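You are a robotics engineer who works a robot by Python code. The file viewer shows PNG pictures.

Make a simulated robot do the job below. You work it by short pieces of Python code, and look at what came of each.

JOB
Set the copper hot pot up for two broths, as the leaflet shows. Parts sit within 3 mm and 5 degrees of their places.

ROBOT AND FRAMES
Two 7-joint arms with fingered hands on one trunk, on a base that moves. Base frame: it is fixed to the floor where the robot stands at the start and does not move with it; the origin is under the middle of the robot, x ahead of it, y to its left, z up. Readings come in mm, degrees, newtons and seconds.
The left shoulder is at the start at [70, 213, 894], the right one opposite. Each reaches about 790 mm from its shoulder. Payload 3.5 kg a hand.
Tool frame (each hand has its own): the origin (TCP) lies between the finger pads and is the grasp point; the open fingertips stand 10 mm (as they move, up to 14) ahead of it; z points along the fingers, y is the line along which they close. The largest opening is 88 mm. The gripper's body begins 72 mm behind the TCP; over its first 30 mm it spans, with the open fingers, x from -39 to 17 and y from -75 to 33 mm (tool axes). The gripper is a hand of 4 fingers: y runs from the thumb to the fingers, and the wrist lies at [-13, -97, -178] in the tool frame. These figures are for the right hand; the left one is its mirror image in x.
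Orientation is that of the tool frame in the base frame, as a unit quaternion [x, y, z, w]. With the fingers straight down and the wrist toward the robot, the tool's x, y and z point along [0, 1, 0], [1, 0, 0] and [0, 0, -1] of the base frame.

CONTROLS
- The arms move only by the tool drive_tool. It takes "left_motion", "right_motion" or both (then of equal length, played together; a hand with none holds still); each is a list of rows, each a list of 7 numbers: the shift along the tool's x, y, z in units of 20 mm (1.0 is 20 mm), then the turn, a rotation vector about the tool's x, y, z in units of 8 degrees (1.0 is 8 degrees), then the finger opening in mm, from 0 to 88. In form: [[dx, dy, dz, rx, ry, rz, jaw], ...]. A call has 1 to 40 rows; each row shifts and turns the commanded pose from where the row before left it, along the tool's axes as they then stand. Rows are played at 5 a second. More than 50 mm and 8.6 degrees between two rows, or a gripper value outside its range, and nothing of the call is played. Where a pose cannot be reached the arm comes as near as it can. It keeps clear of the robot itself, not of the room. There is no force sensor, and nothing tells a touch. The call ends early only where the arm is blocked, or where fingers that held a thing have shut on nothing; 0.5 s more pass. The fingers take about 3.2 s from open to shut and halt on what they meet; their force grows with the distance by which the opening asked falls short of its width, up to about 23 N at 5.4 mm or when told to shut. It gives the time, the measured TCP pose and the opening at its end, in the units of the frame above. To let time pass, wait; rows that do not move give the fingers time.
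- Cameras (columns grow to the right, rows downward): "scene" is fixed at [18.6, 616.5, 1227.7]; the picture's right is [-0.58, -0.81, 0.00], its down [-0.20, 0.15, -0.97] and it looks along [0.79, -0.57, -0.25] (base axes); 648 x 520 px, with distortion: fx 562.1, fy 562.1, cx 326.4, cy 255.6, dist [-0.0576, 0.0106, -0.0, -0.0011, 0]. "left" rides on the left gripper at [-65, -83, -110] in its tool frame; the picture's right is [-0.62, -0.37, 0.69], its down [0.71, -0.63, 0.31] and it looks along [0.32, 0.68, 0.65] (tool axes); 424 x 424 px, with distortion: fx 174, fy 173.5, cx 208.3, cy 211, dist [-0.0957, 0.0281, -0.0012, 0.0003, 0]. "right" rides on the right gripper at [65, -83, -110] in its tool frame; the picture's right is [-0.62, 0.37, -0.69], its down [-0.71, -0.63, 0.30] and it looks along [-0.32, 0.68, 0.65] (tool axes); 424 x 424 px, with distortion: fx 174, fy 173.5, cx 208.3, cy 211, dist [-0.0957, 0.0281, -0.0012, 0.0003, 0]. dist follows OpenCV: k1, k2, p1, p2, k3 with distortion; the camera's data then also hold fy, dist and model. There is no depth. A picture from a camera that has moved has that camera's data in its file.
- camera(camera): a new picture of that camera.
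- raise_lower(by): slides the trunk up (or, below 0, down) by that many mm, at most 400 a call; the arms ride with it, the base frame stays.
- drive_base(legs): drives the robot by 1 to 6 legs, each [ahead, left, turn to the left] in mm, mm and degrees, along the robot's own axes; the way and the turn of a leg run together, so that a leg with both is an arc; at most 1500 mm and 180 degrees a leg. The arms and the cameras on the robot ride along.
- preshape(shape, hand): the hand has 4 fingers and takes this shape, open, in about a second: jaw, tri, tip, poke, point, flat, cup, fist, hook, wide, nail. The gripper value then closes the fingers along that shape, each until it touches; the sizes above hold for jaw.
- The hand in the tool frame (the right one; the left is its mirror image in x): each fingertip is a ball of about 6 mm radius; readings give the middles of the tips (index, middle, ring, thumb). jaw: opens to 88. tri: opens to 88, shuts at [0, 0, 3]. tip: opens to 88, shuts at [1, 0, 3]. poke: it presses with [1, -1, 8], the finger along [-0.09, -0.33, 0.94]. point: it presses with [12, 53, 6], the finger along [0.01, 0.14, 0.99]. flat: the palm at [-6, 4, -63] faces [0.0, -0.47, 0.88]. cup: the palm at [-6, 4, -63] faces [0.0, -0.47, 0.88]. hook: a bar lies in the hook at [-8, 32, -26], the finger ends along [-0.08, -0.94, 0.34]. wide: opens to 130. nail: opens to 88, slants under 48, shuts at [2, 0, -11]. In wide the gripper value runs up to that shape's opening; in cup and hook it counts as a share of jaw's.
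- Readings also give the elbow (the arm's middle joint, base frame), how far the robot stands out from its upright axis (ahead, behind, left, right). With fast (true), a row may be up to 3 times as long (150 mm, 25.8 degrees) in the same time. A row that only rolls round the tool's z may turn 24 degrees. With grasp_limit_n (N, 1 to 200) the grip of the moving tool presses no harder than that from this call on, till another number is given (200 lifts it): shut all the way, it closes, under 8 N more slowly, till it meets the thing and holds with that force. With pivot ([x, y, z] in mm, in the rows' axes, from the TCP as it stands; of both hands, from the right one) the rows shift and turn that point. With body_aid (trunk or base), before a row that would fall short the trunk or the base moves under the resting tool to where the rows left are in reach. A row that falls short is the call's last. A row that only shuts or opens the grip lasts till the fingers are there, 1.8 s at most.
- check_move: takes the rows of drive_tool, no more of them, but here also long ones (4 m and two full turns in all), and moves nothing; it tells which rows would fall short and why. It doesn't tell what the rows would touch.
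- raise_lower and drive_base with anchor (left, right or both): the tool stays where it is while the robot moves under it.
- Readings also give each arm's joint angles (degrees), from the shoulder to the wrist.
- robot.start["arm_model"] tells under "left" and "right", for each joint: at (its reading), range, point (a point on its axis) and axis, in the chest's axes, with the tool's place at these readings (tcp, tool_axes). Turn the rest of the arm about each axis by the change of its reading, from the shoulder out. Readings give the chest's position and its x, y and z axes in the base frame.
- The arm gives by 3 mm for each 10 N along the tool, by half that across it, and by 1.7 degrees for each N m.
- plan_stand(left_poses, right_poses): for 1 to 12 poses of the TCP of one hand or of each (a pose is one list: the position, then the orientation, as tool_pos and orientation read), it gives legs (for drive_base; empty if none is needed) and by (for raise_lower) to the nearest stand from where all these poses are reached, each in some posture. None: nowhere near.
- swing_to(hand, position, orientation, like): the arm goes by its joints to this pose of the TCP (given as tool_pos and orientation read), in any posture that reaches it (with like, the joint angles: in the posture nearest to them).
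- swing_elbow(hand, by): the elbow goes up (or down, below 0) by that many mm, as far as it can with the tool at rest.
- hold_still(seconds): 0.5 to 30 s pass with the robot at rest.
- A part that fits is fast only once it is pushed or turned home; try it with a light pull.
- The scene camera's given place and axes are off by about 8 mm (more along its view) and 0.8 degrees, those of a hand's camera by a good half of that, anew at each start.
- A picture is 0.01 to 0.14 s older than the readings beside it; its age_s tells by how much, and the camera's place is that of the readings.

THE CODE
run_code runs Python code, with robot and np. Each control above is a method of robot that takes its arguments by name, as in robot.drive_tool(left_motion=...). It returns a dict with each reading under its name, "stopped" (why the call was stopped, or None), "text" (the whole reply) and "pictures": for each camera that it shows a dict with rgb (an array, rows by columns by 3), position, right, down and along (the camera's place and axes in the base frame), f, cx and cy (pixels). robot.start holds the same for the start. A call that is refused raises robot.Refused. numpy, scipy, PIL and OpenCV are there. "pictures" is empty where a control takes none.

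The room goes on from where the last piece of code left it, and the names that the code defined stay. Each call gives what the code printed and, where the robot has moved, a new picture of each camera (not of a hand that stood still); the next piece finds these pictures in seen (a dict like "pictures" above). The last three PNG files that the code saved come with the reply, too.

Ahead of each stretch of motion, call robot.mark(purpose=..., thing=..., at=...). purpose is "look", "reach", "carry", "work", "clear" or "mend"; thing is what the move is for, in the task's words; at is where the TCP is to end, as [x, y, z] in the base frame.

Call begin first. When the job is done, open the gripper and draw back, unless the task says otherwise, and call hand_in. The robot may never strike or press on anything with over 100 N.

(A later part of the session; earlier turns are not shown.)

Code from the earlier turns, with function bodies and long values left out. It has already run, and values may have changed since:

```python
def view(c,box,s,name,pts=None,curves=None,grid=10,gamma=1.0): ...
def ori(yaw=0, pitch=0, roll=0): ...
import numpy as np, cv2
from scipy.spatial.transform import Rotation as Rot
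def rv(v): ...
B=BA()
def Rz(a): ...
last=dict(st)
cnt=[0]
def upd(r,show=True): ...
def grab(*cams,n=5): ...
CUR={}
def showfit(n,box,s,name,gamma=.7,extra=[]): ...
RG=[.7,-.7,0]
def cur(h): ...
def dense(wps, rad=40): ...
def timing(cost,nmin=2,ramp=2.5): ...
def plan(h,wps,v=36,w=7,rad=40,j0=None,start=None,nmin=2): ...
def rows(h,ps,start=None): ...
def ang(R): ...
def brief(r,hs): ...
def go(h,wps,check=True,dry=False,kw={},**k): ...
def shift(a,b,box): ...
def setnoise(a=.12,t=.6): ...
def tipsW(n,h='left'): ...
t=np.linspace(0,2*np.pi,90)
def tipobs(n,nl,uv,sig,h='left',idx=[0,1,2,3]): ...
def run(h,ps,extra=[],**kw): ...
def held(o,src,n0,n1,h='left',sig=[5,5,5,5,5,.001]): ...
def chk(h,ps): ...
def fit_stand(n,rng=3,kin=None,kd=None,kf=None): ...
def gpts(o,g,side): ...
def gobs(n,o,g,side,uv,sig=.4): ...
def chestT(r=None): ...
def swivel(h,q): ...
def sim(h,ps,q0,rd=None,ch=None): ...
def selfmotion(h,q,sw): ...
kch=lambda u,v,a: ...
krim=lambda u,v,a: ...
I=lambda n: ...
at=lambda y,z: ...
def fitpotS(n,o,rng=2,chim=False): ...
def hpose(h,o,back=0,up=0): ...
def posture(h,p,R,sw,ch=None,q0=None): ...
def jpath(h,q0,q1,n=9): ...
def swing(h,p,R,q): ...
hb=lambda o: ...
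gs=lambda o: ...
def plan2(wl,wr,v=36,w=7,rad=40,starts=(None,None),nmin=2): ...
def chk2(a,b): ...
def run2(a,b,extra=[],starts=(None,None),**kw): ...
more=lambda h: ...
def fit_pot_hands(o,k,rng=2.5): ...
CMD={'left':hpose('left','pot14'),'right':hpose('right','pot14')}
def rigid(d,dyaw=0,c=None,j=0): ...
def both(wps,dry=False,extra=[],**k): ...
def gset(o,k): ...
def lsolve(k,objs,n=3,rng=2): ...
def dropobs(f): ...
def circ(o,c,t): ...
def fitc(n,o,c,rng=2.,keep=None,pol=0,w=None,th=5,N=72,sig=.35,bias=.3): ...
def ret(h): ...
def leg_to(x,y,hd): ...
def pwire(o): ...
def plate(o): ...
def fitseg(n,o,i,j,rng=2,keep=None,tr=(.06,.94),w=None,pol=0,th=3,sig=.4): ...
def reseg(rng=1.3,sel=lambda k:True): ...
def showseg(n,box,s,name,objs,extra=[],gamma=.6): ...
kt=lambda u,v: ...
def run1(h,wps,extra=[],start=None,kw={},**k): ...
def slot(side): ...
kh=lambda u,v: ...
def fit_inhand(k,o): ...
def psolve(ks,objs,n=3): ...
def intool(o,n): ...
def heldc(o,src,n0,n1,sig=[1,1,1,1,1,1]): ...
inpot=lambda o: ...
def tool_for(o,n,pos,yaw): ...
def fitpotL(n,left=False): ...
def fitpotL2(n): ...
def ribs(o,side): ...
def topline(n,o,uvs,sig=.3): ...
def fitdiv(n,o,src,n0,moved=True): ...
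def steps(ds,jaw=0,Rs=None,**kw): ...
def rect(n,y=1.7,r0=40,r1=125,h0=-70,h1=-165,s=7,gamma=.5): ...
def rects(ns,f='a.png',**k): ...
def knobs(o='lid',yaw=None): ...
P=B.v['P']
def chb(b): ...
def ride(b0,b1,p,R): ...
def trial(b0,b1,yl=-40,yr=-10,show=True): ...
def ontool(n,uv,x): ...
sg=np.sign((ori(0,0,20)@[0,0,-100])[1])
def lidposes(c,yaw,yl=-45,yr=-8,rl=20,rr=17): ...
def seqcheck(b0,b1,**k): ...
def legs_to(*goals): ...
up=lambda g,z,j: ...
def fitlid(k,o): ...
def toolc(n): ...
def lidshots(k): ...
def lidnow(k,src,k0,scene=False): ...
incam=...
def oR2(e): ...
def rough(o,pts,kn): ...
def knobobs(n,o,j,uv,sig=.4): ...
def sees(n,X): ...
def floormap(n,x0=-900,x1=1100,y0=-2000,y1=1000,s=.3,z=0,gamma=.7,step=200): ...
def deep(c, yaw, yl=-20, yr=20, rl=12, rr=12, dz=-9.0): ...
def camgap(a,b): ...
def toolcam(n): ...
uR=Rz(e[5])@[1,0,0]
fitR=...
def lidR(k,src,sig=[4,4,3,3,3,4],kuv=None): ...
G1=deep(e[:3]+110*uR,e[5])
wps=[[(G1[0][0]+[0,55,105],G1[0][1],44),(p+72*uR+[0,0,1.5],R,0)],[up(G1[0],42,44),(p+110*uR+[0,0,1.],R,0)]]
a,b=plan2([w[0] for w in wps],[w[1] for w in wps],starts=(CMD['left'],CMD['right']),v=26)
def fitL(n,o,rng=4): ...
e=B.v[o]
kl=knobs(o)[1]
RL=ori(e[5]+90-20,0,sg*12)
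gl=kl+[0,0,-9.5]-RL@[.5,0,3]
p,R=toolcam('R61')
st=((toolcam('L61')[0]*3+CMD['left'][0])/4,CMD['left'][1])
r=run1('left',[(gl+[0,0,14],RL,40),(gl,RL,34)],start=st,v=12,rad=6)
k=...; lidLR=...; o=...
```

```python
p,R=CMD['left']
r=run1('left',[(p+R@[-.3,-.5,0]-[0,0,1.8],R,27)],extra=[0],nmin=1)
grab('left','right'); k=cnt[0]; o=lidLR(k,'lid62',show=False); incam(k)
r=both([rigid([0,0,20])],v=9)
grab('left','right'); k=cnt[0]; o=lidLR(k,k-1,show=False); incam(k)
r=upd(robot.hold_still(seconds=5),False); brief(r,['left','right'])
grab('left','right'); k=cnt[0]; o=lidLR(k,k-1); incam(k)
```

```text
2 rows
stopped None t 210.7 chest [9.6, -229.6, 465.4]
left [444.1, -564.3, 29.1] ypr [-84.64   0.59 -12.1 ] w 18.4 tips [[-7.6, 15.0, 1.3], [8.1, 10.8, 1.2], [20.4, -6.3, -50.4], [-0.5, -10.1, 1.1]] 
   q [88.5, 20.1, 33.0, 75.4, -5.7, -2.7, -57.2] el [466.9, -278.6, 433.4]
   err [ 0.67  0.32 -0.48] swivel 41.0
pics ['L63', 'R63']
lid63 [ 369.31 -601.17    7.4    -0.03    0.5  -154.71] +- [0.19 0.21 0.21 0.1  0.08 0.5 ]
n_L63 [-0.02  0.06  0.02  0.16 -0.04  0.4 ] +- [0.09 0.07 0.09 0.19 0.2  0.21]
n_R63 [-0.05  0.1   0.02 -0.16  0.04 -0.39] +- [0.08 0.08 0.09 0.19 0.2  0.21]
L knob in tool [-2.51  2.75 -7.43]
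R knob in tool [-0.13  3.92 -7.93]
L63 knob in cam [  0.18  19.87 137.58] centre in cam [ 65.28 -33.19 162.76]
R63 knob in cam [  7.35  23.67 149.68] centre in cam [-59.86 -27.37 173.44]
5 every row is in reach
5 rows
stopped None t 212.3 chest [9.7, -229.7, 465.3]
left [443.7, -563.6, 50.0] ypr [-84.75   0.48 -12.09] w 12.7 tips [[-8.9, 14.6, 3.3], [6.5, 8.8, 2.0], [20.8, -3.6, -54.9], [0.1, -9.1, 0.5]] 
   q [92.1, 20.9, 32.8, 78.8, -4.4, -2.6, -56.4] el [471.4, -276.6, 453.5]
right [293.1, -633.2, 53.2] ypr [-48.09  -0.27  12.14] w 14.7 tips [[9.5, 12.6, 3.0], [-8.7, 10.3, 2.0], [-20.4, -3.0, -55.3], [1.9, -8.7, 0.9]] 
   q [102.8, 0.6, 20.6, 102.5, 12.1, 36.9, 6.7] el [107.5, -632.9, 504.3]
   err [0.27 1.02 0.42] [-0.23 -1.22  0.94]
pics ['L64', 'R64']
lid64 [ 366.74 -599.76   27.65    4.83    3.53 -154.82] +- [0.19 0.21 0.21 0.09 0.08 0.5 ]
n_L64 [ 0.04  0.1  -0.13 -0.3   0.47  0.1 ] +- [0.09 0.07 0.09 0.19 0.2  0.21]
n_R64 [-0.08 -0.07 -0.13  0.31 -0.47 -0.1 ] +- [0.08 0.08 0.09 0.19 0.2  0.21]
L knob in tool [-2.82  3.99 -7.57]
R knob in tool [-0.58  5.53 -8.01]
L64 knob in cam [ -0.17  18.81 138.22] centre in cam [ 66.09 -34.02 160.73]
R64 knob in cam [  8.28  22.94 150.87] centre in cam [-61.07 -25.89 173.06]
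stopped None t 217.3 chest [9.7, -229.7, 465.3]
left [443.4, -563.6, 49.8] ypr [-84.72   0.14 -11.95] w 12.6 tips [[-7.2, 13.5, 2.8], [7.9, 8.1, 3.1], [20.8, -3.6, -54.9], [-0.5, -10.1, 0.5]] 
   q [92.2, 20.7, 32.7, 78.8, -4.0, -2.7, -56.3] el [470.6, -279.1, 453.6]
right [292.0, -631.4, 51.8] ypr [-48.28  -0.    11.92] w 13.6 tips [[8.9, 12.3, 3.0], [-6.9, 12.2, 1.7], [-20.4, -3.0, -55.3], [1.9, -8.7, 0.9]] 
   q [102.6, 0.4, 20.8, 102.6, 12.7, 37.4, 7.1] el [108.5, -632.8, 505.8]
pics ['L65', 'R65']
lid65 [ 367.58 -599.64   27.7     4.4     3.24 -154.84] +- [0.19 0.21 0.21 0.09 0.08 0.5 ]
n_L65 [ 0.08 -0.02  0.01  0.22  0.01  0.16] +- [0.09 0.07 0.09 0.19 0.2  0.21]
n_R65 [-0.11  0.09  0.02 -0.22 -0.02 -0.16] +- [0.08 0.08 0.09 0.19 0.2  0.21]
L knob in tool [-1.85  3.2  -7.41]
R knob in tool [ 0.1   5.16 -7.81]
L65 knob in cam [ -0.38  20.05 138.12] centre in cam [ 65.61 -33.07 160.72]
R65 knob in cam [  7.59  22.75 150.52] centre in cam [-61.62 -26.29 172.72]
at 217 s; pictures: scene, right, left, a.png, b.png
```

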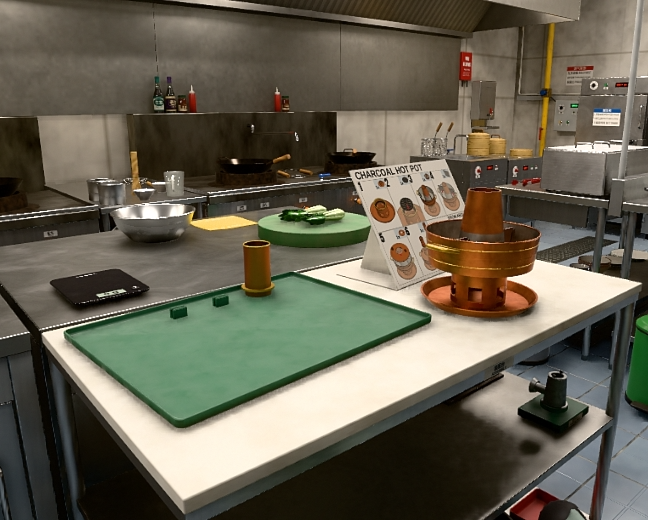

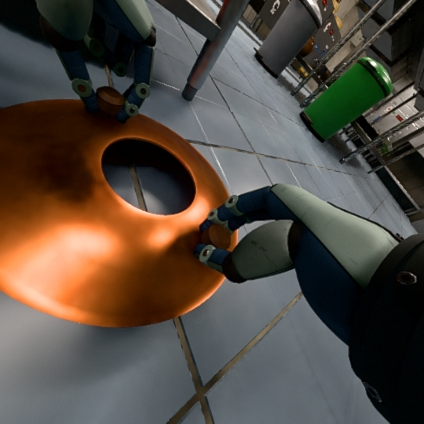

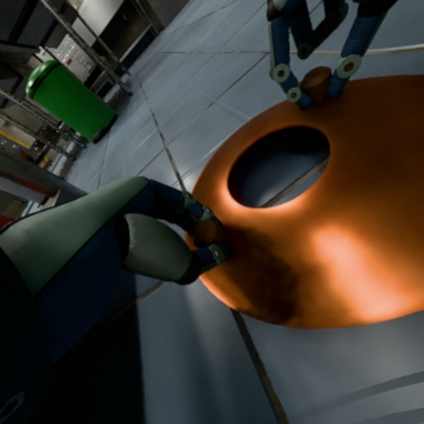

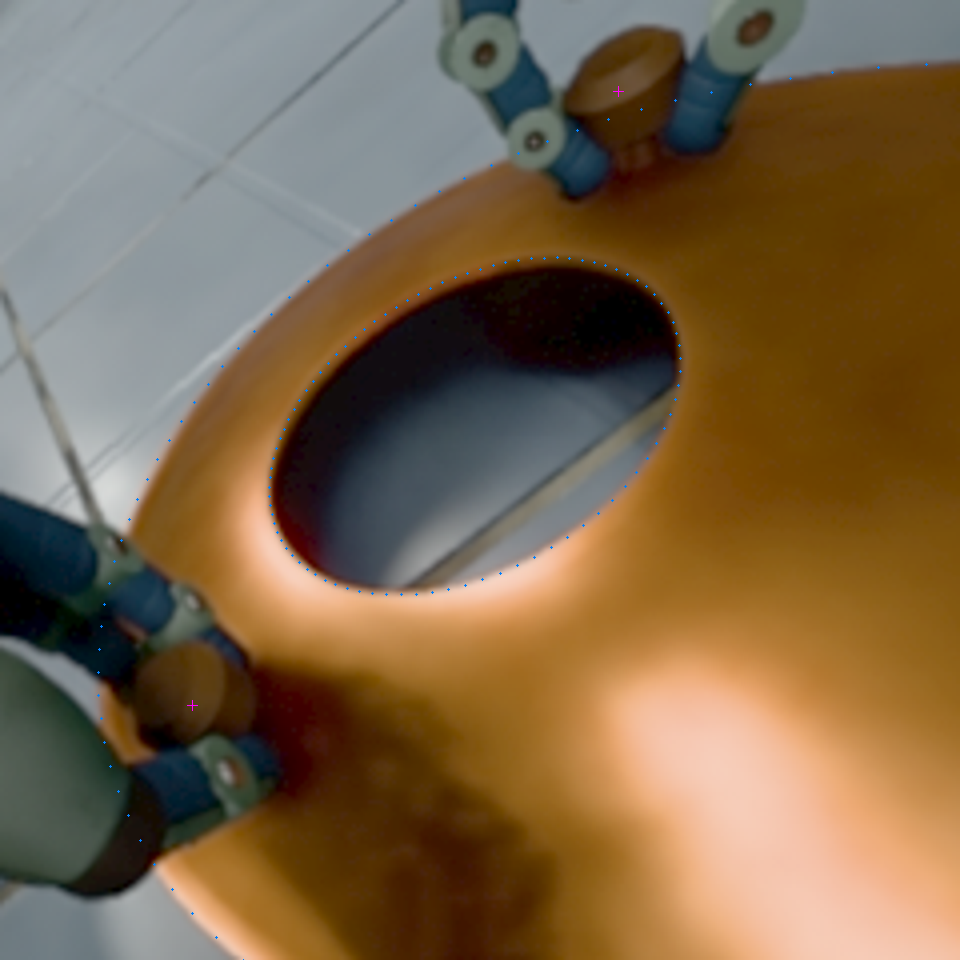

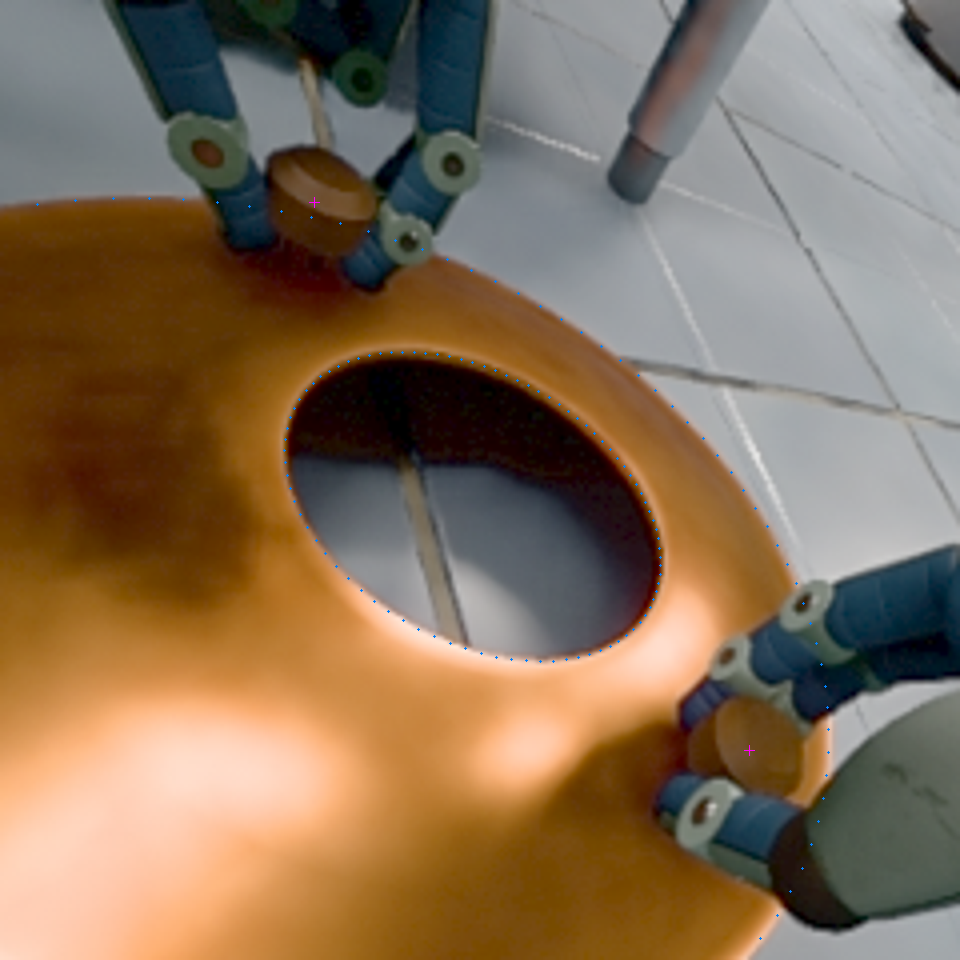

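```python
def lidpath(o,pos,yaw,N=8,level=1.,zf=lambda f:f):
    c=B.v[o][:3].copy(); e=B.v[o]; D=Rot.from_matrix(Rz(yaw-e[5])@rv([-level*e[3],-level*e[4],0])).as_rotvec(); d=np.array(pos)-c; out=[]
    for f in np.arange(1,N+1)/N:
        Q=Rot.from_rotvec(D*f).as_matrix(); out.append([(c+np.r_[d[:2]*f,d[2]*zf(f)]+Q@(CMD[h][0]-c),Q@CMD[h][1],0) for h in('left','right')])
    return out
b1=(264,-90,-24,1180); pt,Rt=ride(chb(b1),chestT(),np.r_[P[:2],1094],Rz(-87.5)); yw=np.degrees(np.arctan2(Rt[1,0],Rt[0,0])); print(pt,yw)
FL,FR=deep(np.r_[P[:2],979],-87.5)
robot.mark(purpose='carry',thing='lid',at=[float(x) for x in FL[0]])
r=both(lidpath('lid65',pt,yw,level=.9),v=22,w=4,rad=12)
if r:
    print([swivel(h,r[h+'_joint angles']) for h in('left','right')])
    grab('left','right'); k=cnt[0]; o=lidLR(k,k-1); incam(k)
```

```text
[ 373.42 -643.48  376.88] -110.15805284215352
19 every row is in reach
19 rows
stopped None t 221.6 chest [7.5, -229.6, 463.2]
left [402.7, -563.6, 399.8] ypr [-40.18   4.12  -9.13] w 11.6 tips [[-11.4, 13.5, 3.8], [6.4, 5.2, 0.2], [20.8, -3.6, -54.9], [-2.0, -10.4, 1.6]] 
   q [146.8, 15.2, 52.8, 111.8, 51.7, -1.6, 13.3] el [371.6, -222.9, 695.6]
right [339.9, -719.4, 401.6] ypr [-2.3   4.74 11.39] w 13.7 tips [[8.0, 11.8, 3.0], [-7.2, 11.2, 1.9], [-20.4, -3.0, -55.3], [2.4, -10.3, 0.7]] 
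   q [140.9, 14.8, 15.0, 83.0, -18.1, -34.3, -28.2] el [-10.4, -619.4, 666.2]
   err [ 1.89  1.33 -0.32] [-1.46 -1.04  1.79]
[np.float64(31.863613171923372), np.float64(24.3848087029484)]
pics ['L66', 'R66']
lid66 [ 371.01 -646.03  377.72   -0.35    0.15 -109.93] +- [0.21 0.19 0.21 0.08 0.09 0.5 ]
n_L66 [ 0.09 -0.05 -0.12 -0.6  -0.18 -0.14] +- [0.08 0.08 0.09 0.2  0.19 0.21]
n_R66 [-0.03  0.02 -0.11  0.6   0.19  0.13] +- [0.07 0.09 0.09 0.2  0.19 0.21]
L knob in tool [-6.43  1.8  -7.32]
R knob in tool [-0.41  4.17 -8.97]
L66 knob in cam [  3.05  17.74 135.7 ] centre in cam [ 68.73 -36.08 157.5 ]
R66 knob in cam [  8.33  23.4  149.26] centre in cam [-60.75 -25.68 171.75]
at 222 s; pictures: scene, right, left, a.png, b.png
```

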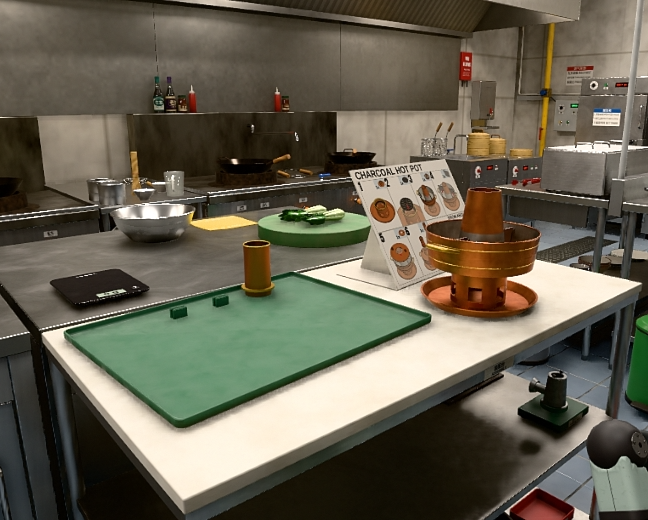

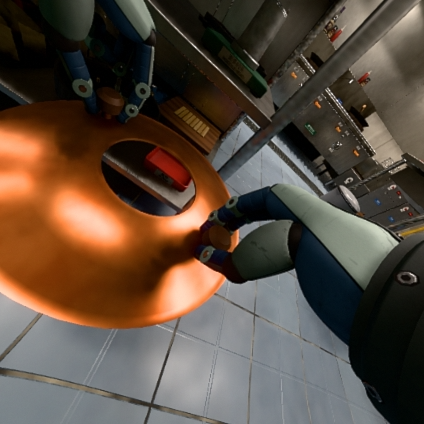

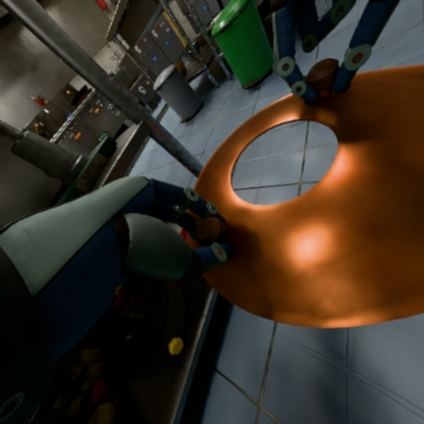

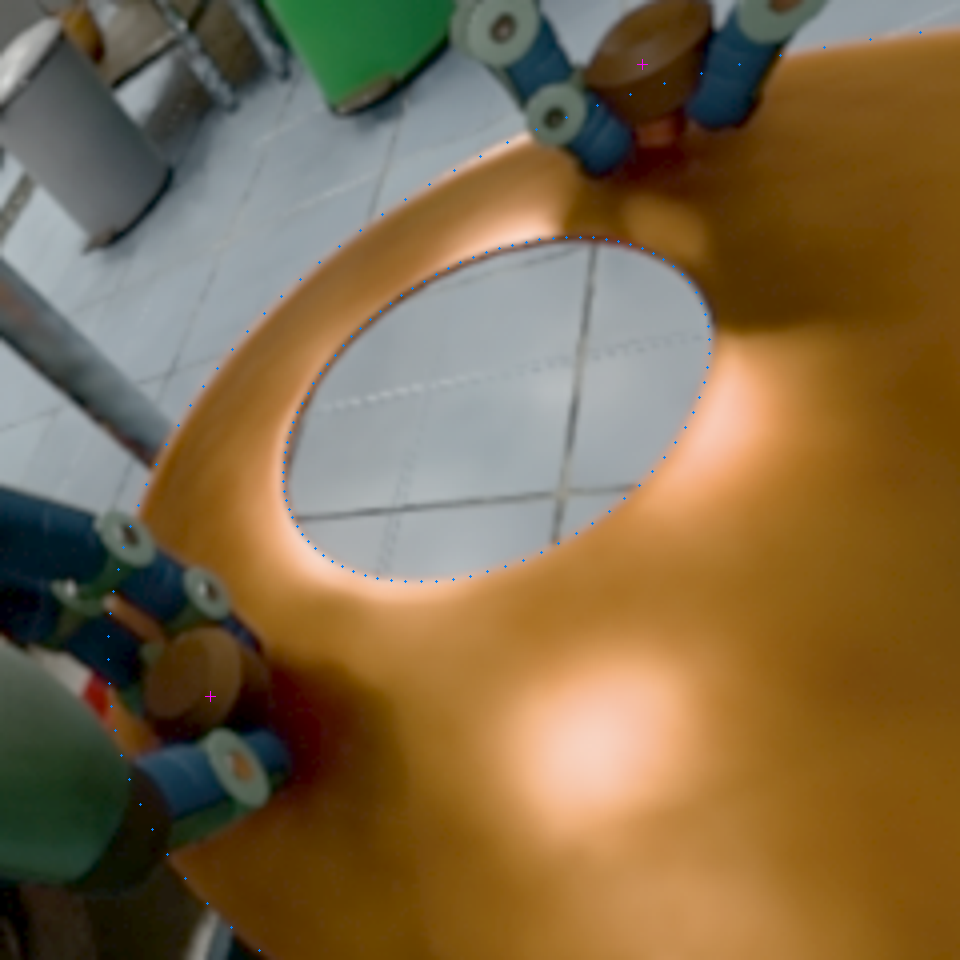

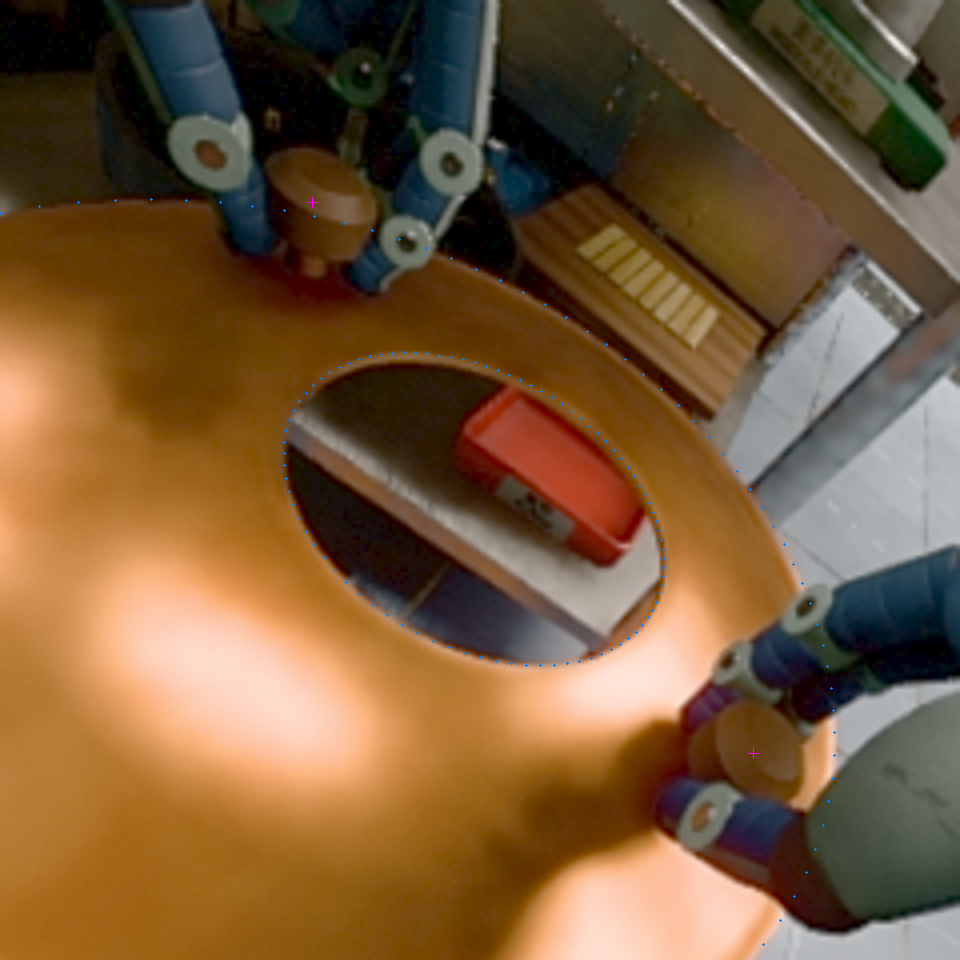

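```python
uR=Rz(B.v['lid66'][5])@[1,0,0]; sts=(CMD['left'],CMD['right'])
a=[(CMD['left'][0]+uR*2*f+[0,0,6*f],CMD['left'][1],0) for f in(.25,.5,.75,1)]; b=[(CMD['right'][0]+[0,0,6*f],CMD['right'][1],0) for f in(.25,.5,.75,1)]
r=run2(a,b,starts=sts,grasp_limit_n=10); CMD['left']=a[-1][:2]; CMD['right']=b[-1][:2]
grab('left','right'); k=cnt[0]; o=lidLR(k,k-1); incam(k)
```

```text
4 rows
stopped None t 223.0 chest [7.5, -229.5, 463.2]
left [401.3, -566.6, 406.7] ypr [-40.71   4.22  -9.26] w 14.7 tips [[-6.9, 14.0, 2.4], [7.8, 10.1, 0.3], [20.8, -3.6, -54.9], [-0.2, -12.4, 1.9]] 
   q [147.3, 15.0, 53.1, 110.7, 51.6, -2.7, 12.5] el [367.3, -222.9, 698.1]
right [339.8, -720.0, 406.2] ypr [-2.3   4.74 11.22] w 15.1 tips [[7.1, 11.7, 3.0], [-8.2, 12.1, 0.9], [-20.4, -3.0, -55.3], [-0.7, -11.7, 2.1]] 
   q [141.3, 14.7, 15.2, 82.6, -18.0, -35.0, -27.9] el [-11.2, -621.0, 674.5]
   err [1.17 0.22 0.58] [-1.56 -1.64  0.39]
pics ['L67', 'R67']
lid67 [ 371.86 -645.89  383.25   -0.28   -1.48 -109.8 ] +- [0.21 0.19 0.21 0.08 0.1  0.5 ]
n_L67 [ 0.09 -0.05 -0.07 -0.25  0.19 -0.06] +- [0.08 0.08 0.09 0.2  0.19 0.21]
n_R67 [-0.06  0.04 -0.07  0.25 -0.18  0.06] +- [0.07 0.09 0.09 0.2  0.19 0.21]
L knob in tool [-4.01  0.91 -7.19]
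R knob in tool [-1.88  3.06 -8.64]
L67 knob in cam [  1.95  20.05 135.99] centre in cam [ 67.37 -33.35 159.55]
R67 knob in cam [  8.61  25.25 149.19] centre in cam [-59.69 -25.04 171.42]
at 223 s; pictures: scene, right, left, a.png, b.png
```

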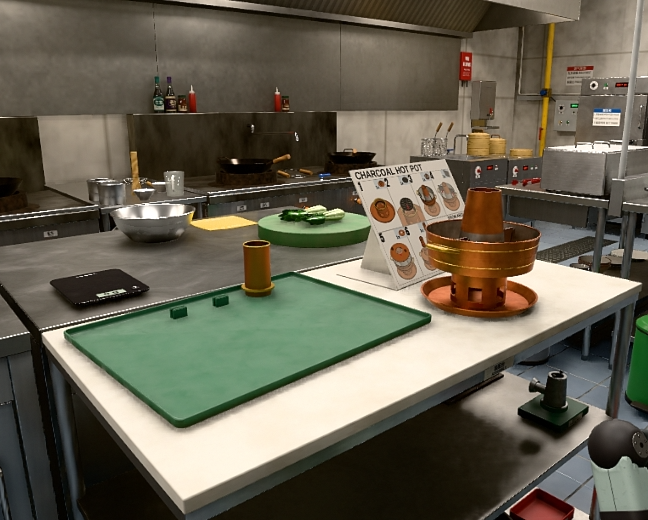

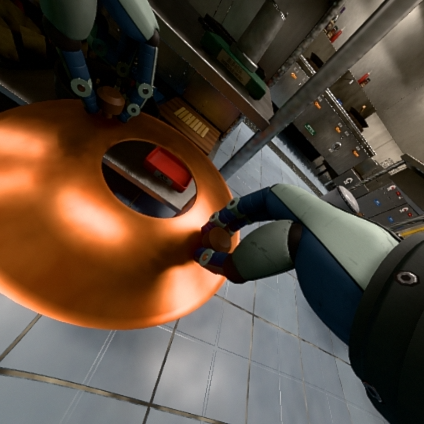

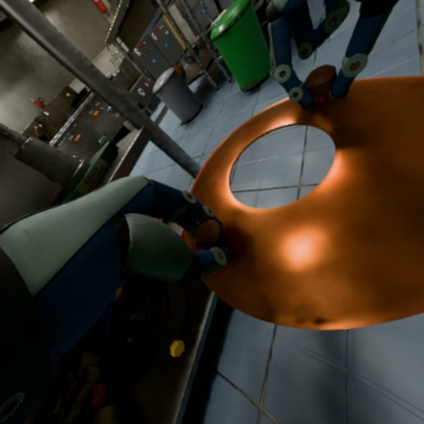

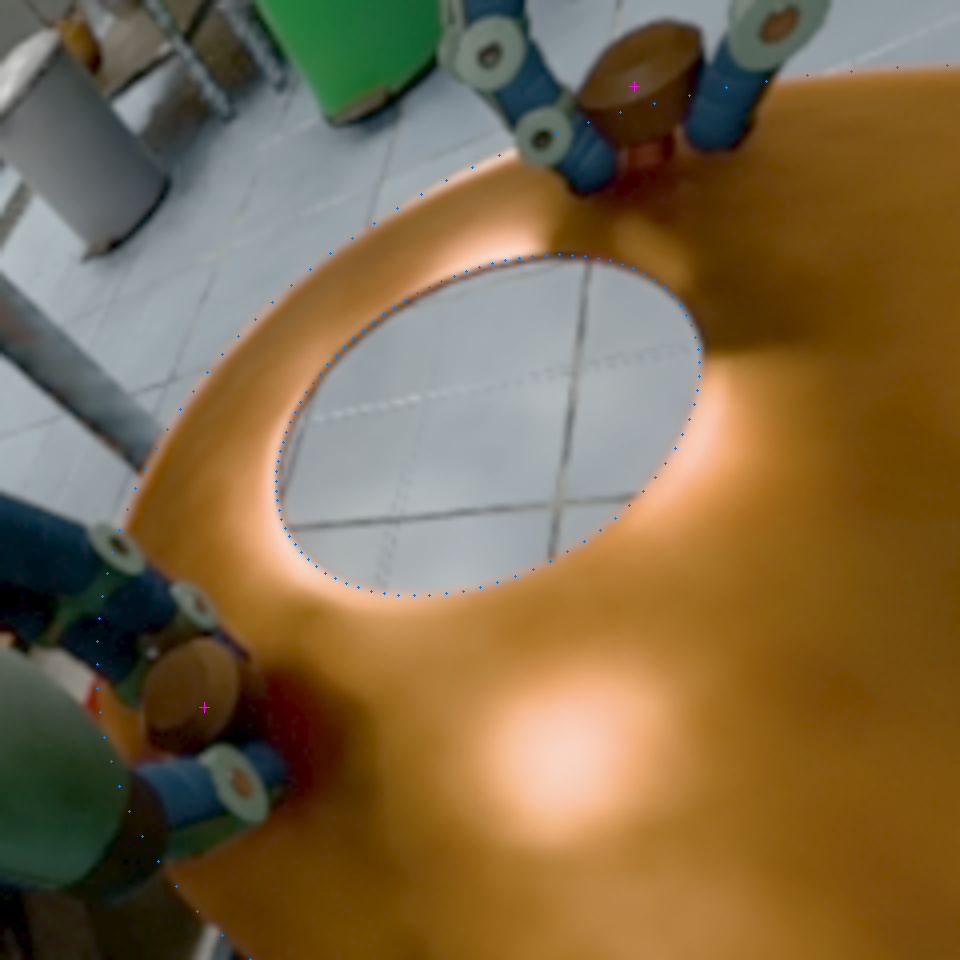

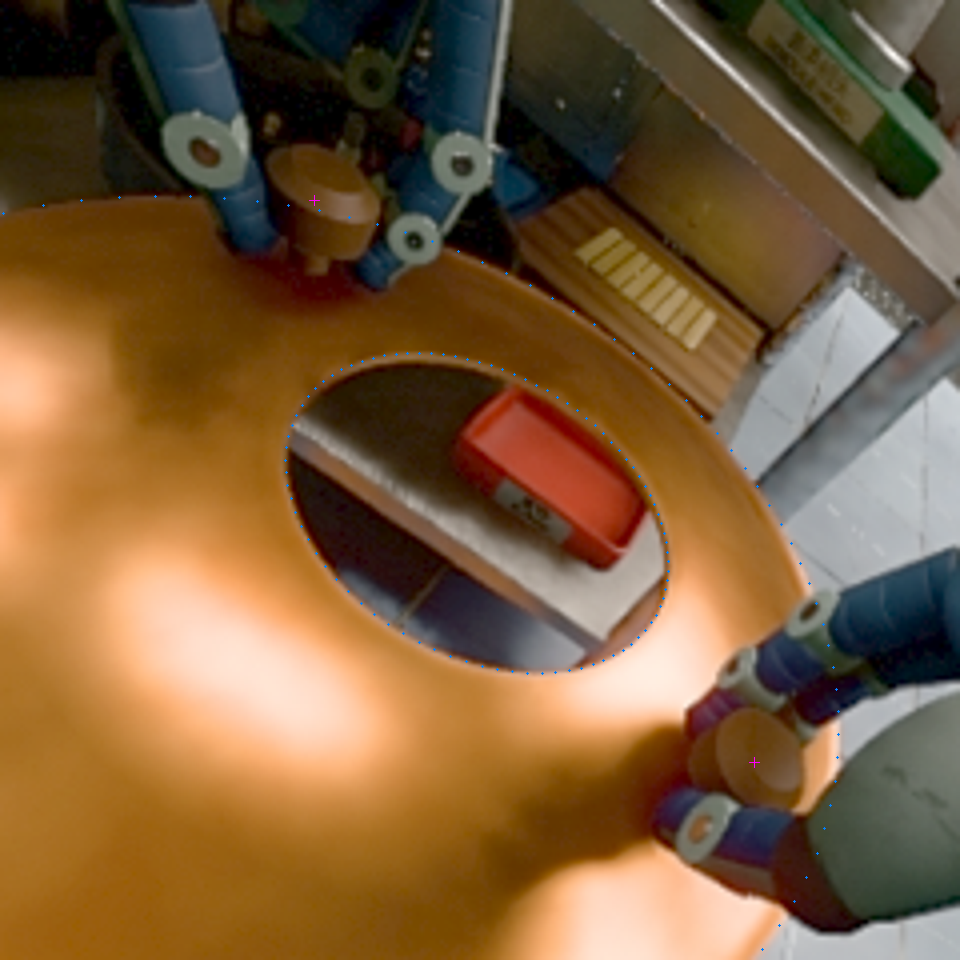

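```python
def riding(fn):
    old=dict(CMD); ch0=chestT(); r=upd(fn(),False); brief(r,['left','right'])
    for h in CMD: CMD[h]=ride(ch0,chestT(),*old[h])
    return r
r=riding(lambda:robot.raise_lower(by=312.))
grab('left','right'); k=cnt[0]; o=lidLR(k,k-1); incam(k)
```

```text
stopped None t 227.3 chest [9.1, -231.2, 776.3]
left [399.7, -566.7, 716.2] ypr [-40.83   4.34  -9.31] w 14.8 tips [[-5.6, 14.0, 3.3], [8.0, 8.2, 0.6], [20.8, -3.6, -54.9], [-0.3, -11.6, 2.3]] 
   q [146.6, 15.7, 54.0, 111.1, 52.3, -2.0, 12.2] el [372.9, -220.2, 1010.8]
right [341.0, -719.8, 715.3] ypr [-2.27  4.9  11.71] w 15.3 tips [[7.1, 11.7, 3.0], [-8.2, 12.1, 0.9], [-20.4, -3.0, -55.3], [-0.7, -11.7, 2.1]] 
   q [141.1, 15.2, 15.6, 82.9, -17.8, -34.8, -28.1] el [-12.6, -617.5, 984.4]
pics ['L68', 'R68']
lid68 [ 372.58 -645.44  693.34   -0.07   -1.47 -109.58] +- [0.21 0.19 0.21 0.08 0.09 0.5 ]
n_L68 [ 0.17 -0.07 -0.03 -0.1   0.19 -0.09] +- [0.08 0.08 0.09 0.2  0.19 0.21]
n_R68 [-0.13  0.06 -0.04  0.1  -0.19  0.1 ] +- [0.07 0.09 0.09 0.2  0.19 0.21]
L knob in tool [-3.36  0.75 -7.01]
R knob in tool [-2.06  3.68 -7.79]
L68 knob in cam [  1.72  20.67 136.21] centre in cam [ 66.75 -32.87 160.53]
R68 knob in cam [  8.36  25.24 150.24] centre in cam [-60.15 -24.64 172.71]
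at 227 s; pictures: scene, right, left, a.png, b.png
```

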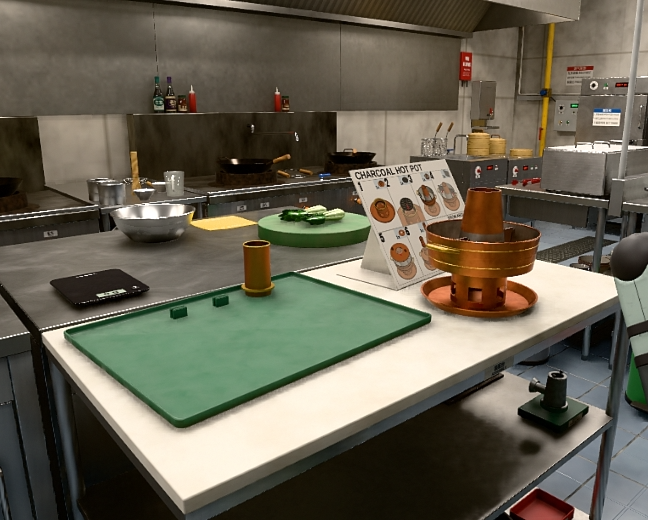

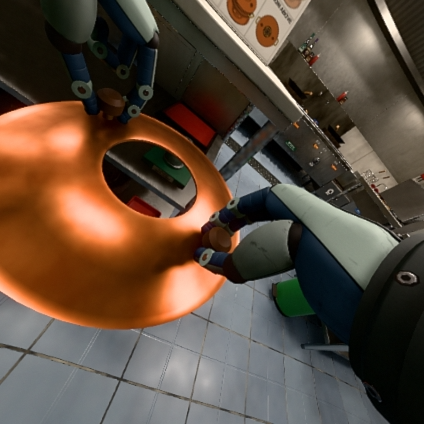

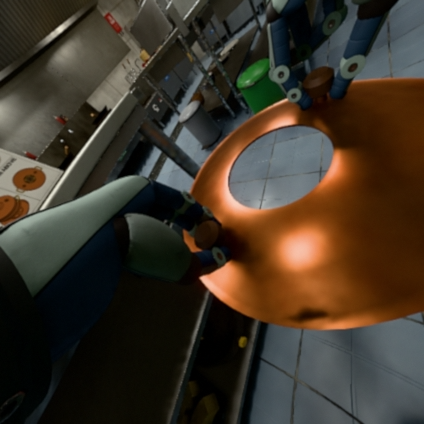

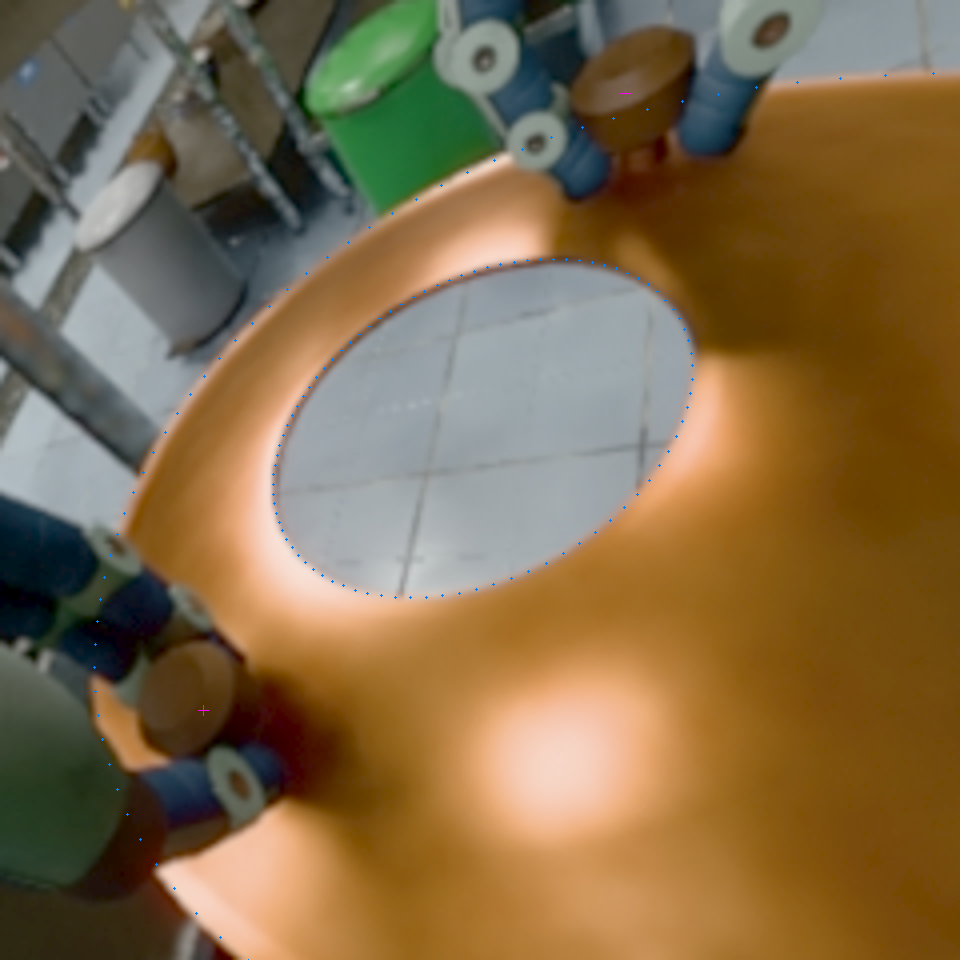

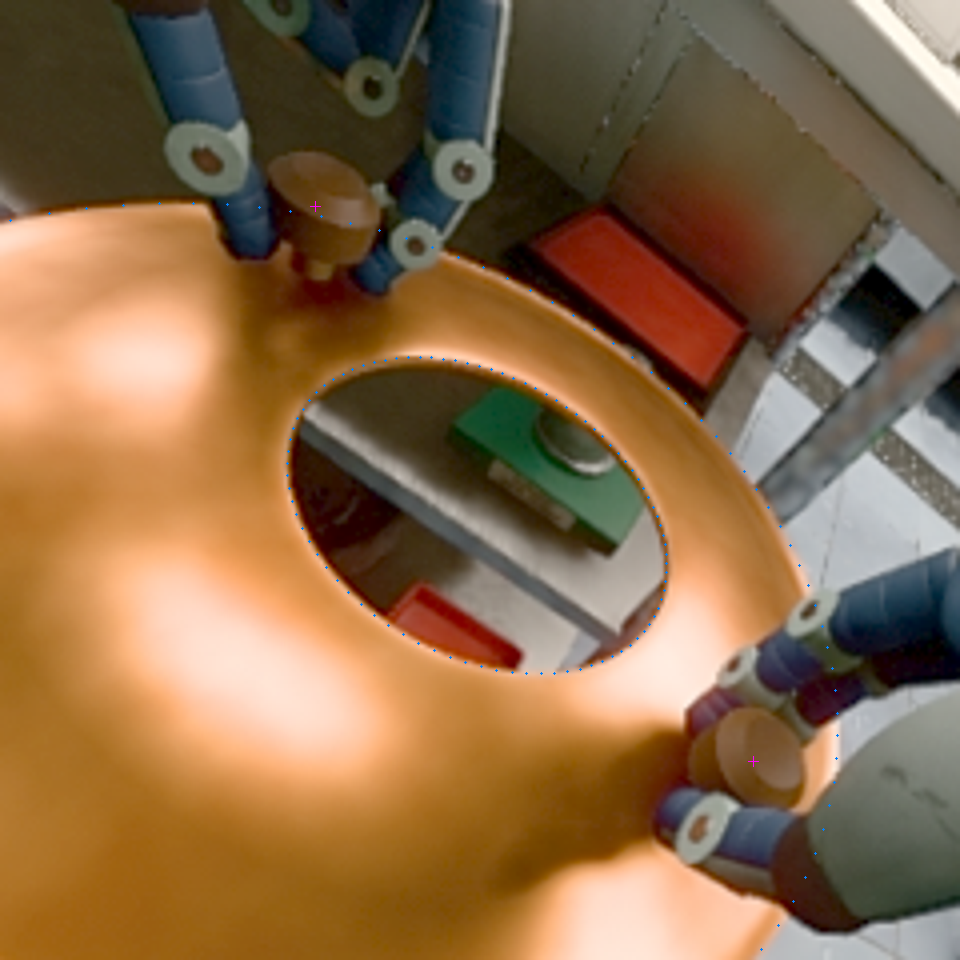

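```python
r=riding(lambda:robot.raise_lower(by=400.))
grab('left','right'); k=cnt[0]; o=lidLR(k,k-1); incam(k)
```

```text
stopped None t 232.8 chest [10.4, -232.0, 1175.9]
left [401.5, -567.3, 1116.8] ypr [-40.72   4.33  -9.31] w 13.5 tips [[-5.6, 14.0, 3.3], [8.0, 8.2, 0.6], [20.8, -3.6, -54.9], [-0.3, -11.6, 2.3]] 
   q [146.8, 15.6, 54.1, 111.2, 52.5, -2.1, 12.5] el [370.8, -221.5, 1409.1]
right [342.2, -719.2, 1116.5] ypr [-2.19  5.   11.47] w 14.7 tips [[7.1, 11.7, 3.0], [-8.2, 12.1, 0.9], [-20.4, -3.0, -55.3], [-0.7, -11.7, 2.1]] 
   q [141.4, 15.3, 15.6, 83.2, -17.6, -34.8, -28.3] el [-13.5, -618.5, 1382.0]
pics ['L69', 'R69']
lid69 [ 372.56 -647.87 1093.12   -0.62   -1.72 -109.59] +- [0.21 0.19 0.21 0.08 0.09 0.5 ]
n_L69 [ 0.14 -0.06 -0.09 -0.44 -0.08 -0.12] +- [0.08 0.08 0.09 0.2  0.19 0.21]
n_R69 [-0.09  0.04 -0.08  0.43  0.08  0.12] +- [0.08 0.09 0.09 0.2  0.19 0.21]
L knob in tool [-3.31  0.77 -5.74]
R knob in tool [-2.04  3.64 -7.9 ]
L69 knob in cam [  2.57  21.07 137.07] centre in cam [ 67.28 -32.93 161.21]
R69 knob in cam [  8.42  25.21 150.14] centre in cam [-60.24 -24.35 172.89]
at 233 s; pictures: scene, right, left, a.png, b.png
```

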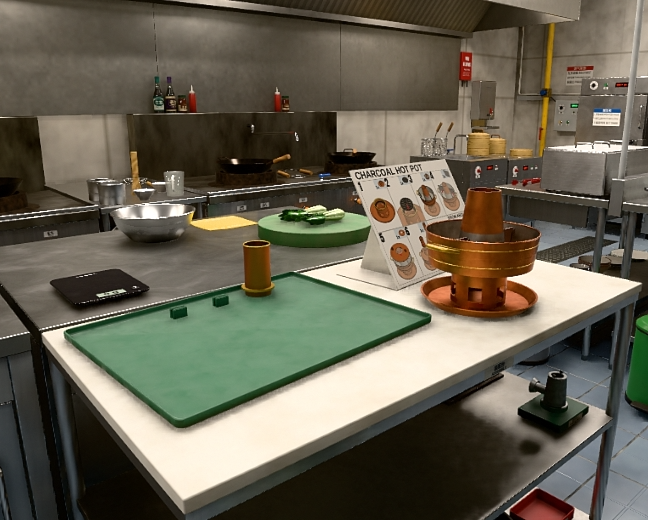

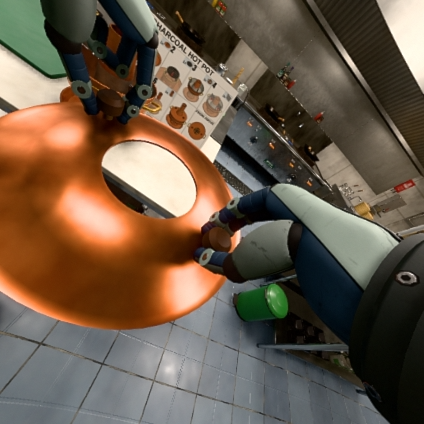

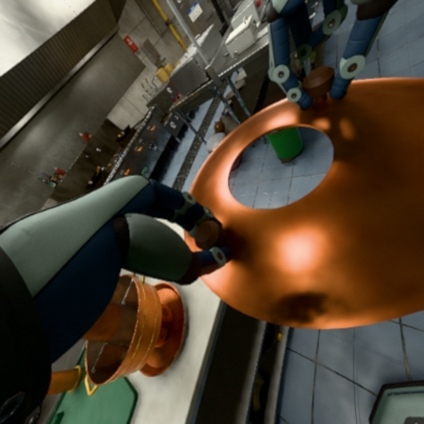

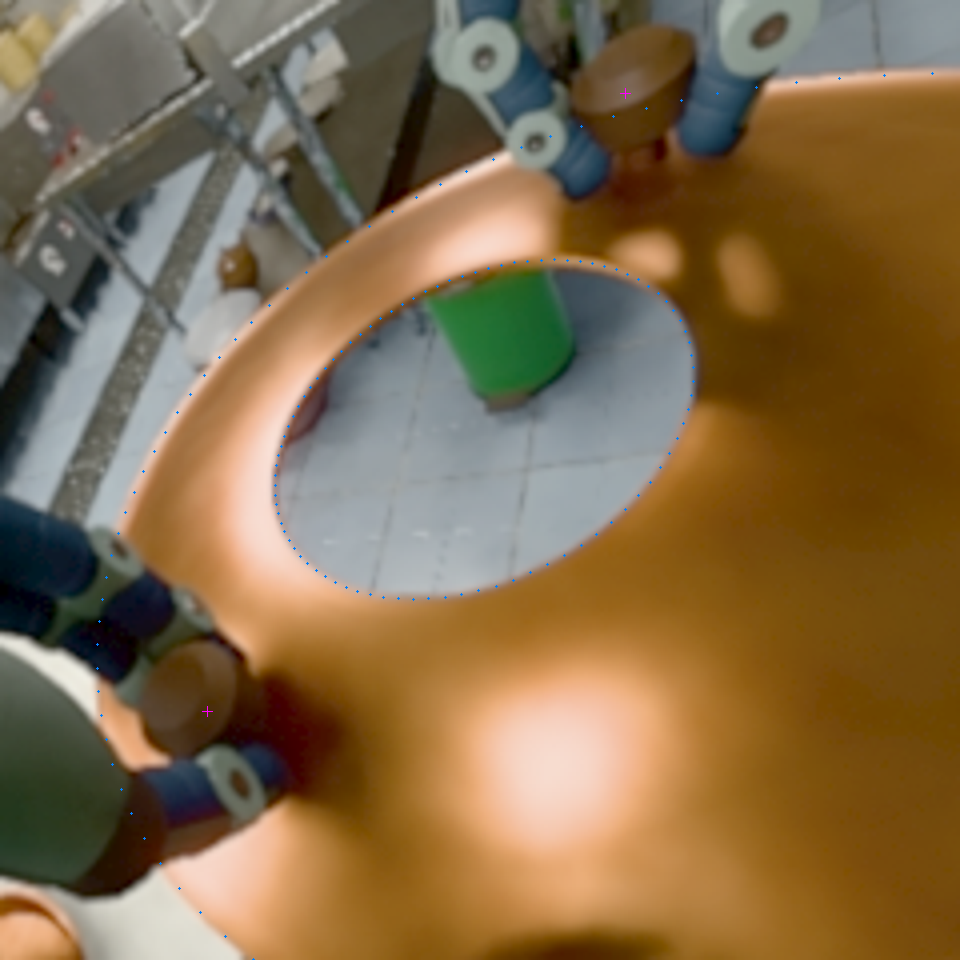

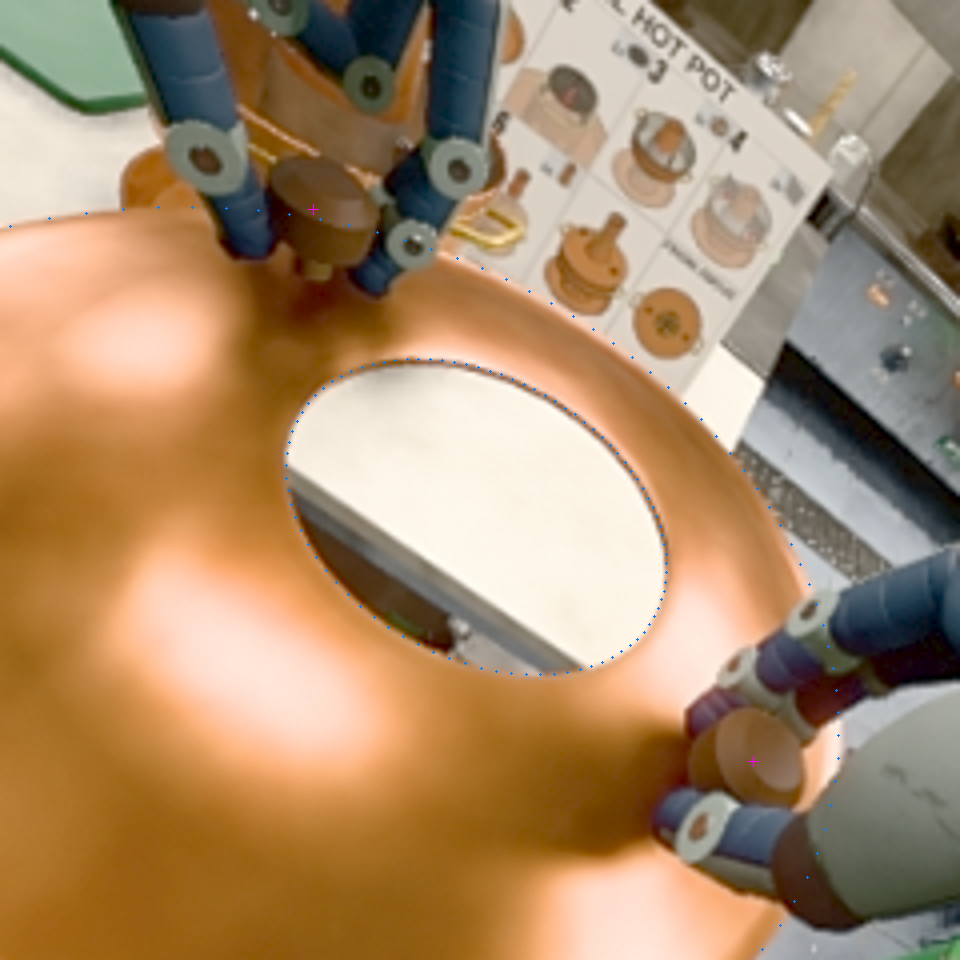

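```python
def knobpix(k,o,L0,L1,R0,R1):
    for n,j,xy,b in(('L',0,L0,(160,60)),('L',1,L1,(160,60)),('R',0,R0,(30,50)),('R',1,R1,(30,50))):
        if xy is not None: knobobs(n+str(k),o,j,np.array(b)+(np.array(xy)+.5)/4-.5,.6)
o='lid69'; x=B.v[o].copy(); B.add(o,x,[3,3,3,2,2,4]); knobpix(69,o,(636,88),(197,700),(748,760),(322,210)); psolve([69],[o],2)
dyaw=-87.5-B.v[o][5]; c,C=chestT(); bxy=np.r_[(np.array(last['robot x, y, heading'][:2])+c[:2])/2,0]
tgt=np.r_[P[0]-3,P[1],0]+Rz(dyaw)@(bxy-np.r_[B.v[o][:2],0]); h0=np.degrees(np.arctan2(C[1,0],C[0,0])); print(tgt,h0+dyaw)
w=Rz(-(h0+dyaw/2))@(tgt-bxy)/np.sinc(dyaw/360)
if tgt[0]<270:
    r=riding(lambda:robot.drive_base(legs=[[float(w[0]),float(w[1]),float(dyaw)]])); print(r['robot x, y, heading'])
    grab('scene','left','right'); k=cnt[0]; o=lidLR(k,k-1); incam(k)
    view(B.cam('R%d'%k),(0,60,280,424),3,'c.png',curves=[circ('P',c_,t) for c_ in('ch_in','rim_out')],gamma=.7)
```

```text
lid69 [ 372.58 -647.89 1093.17   -0.61   -1.71 -111.27] +- [0.21 0.19 0.21 0.08 0.09 0.24]
n_L69 [ 0.14 -0.06 -0.06 -0.42 -0.06 -0.14] +- [0.08 0.08 0.09 0.2  0.19 0.21]
n_R69 [-0.07  0.04 -0.11  0.42  0.06  0.14] +- [0.08 0.08 0.09 0.2  0.19 0.21]
  res ('lid69k1', 'L69') 2 2.01 [1.5 2.4]
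  res ('lid69k0', 'R69') 2 2.15 [-0.  3.]
[256.9  -95.48   0.  ] -22.882956375323154
stopped None t 235.4 chest [259.8, -95.1, 1175.4]
left [752.0, -244.6, 1118.4] ypr [-17.01   4.36  -9.36] w 13.5 tips [[-5.6, 14.0, 3.3], [8.0, 8.2, 0.6], [20.8, -3.6, -54.9], [-0.3, -11.6, 2.3]] 
   q [146.8, 15.7, 54.1, 111.2, 52.5, -2.1, 12.4] el [583.9, 63.9, 1410.7]
right [759.0, -408.1, 1116.8] ypr [21.49  4.94 11.55] w 15.2 tips [[7.1, 11.7, 3.0], [-8.2, 12.1, 0.9], [-20.4, -3.0, -55.3], [-0.7, -11.7, 2.1]] 
   q [141.5, 15.3, 15.6, 83.4, -17.6, -34.7, -28.3] el [395.6, -460.3, 1384.9]
[255.7, -95.1, -22.8]
pics ['S70', 'L70', 'R70']
lid70 [ 758.09 -328.64 1094.67    0.21   -1.79  -87.32] +- [0.22 0.19 0.22 0.08 0.1  0.5 ]
n_L70 [ 0.12 -0.06  0.02  0.08  0.1  -0.23] +- [0.08 0.09 0.09 0.2  0.19 0.21]
n_R70 [-0.02  0.07  0.02 -0.08 -0.1   0.22] +- [0.08 0.09 0.09 0.2  0.19 0.21]
  res ('lid69k1', 'L69') 2 2.01 [1.5 2.4]
  res ('lid69k0', 'R69') 2 2.15 [-0.  3.]
L knob in tool [-2.46  2.64 -6.8 ]
R knob in tool [-1.09  1.3  -8.15]
L70 knob in cam [  0.63  20.16 137.93] centre in cam [ 66.85 -32.77 160.3 ]
R70 knob in cam [  7.12  25.95 148.08] centre in cam [-60.2  -24.57 172.6 ]
at 235 s; pictures: scene, right, left, a.png, b.png, c.png
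```

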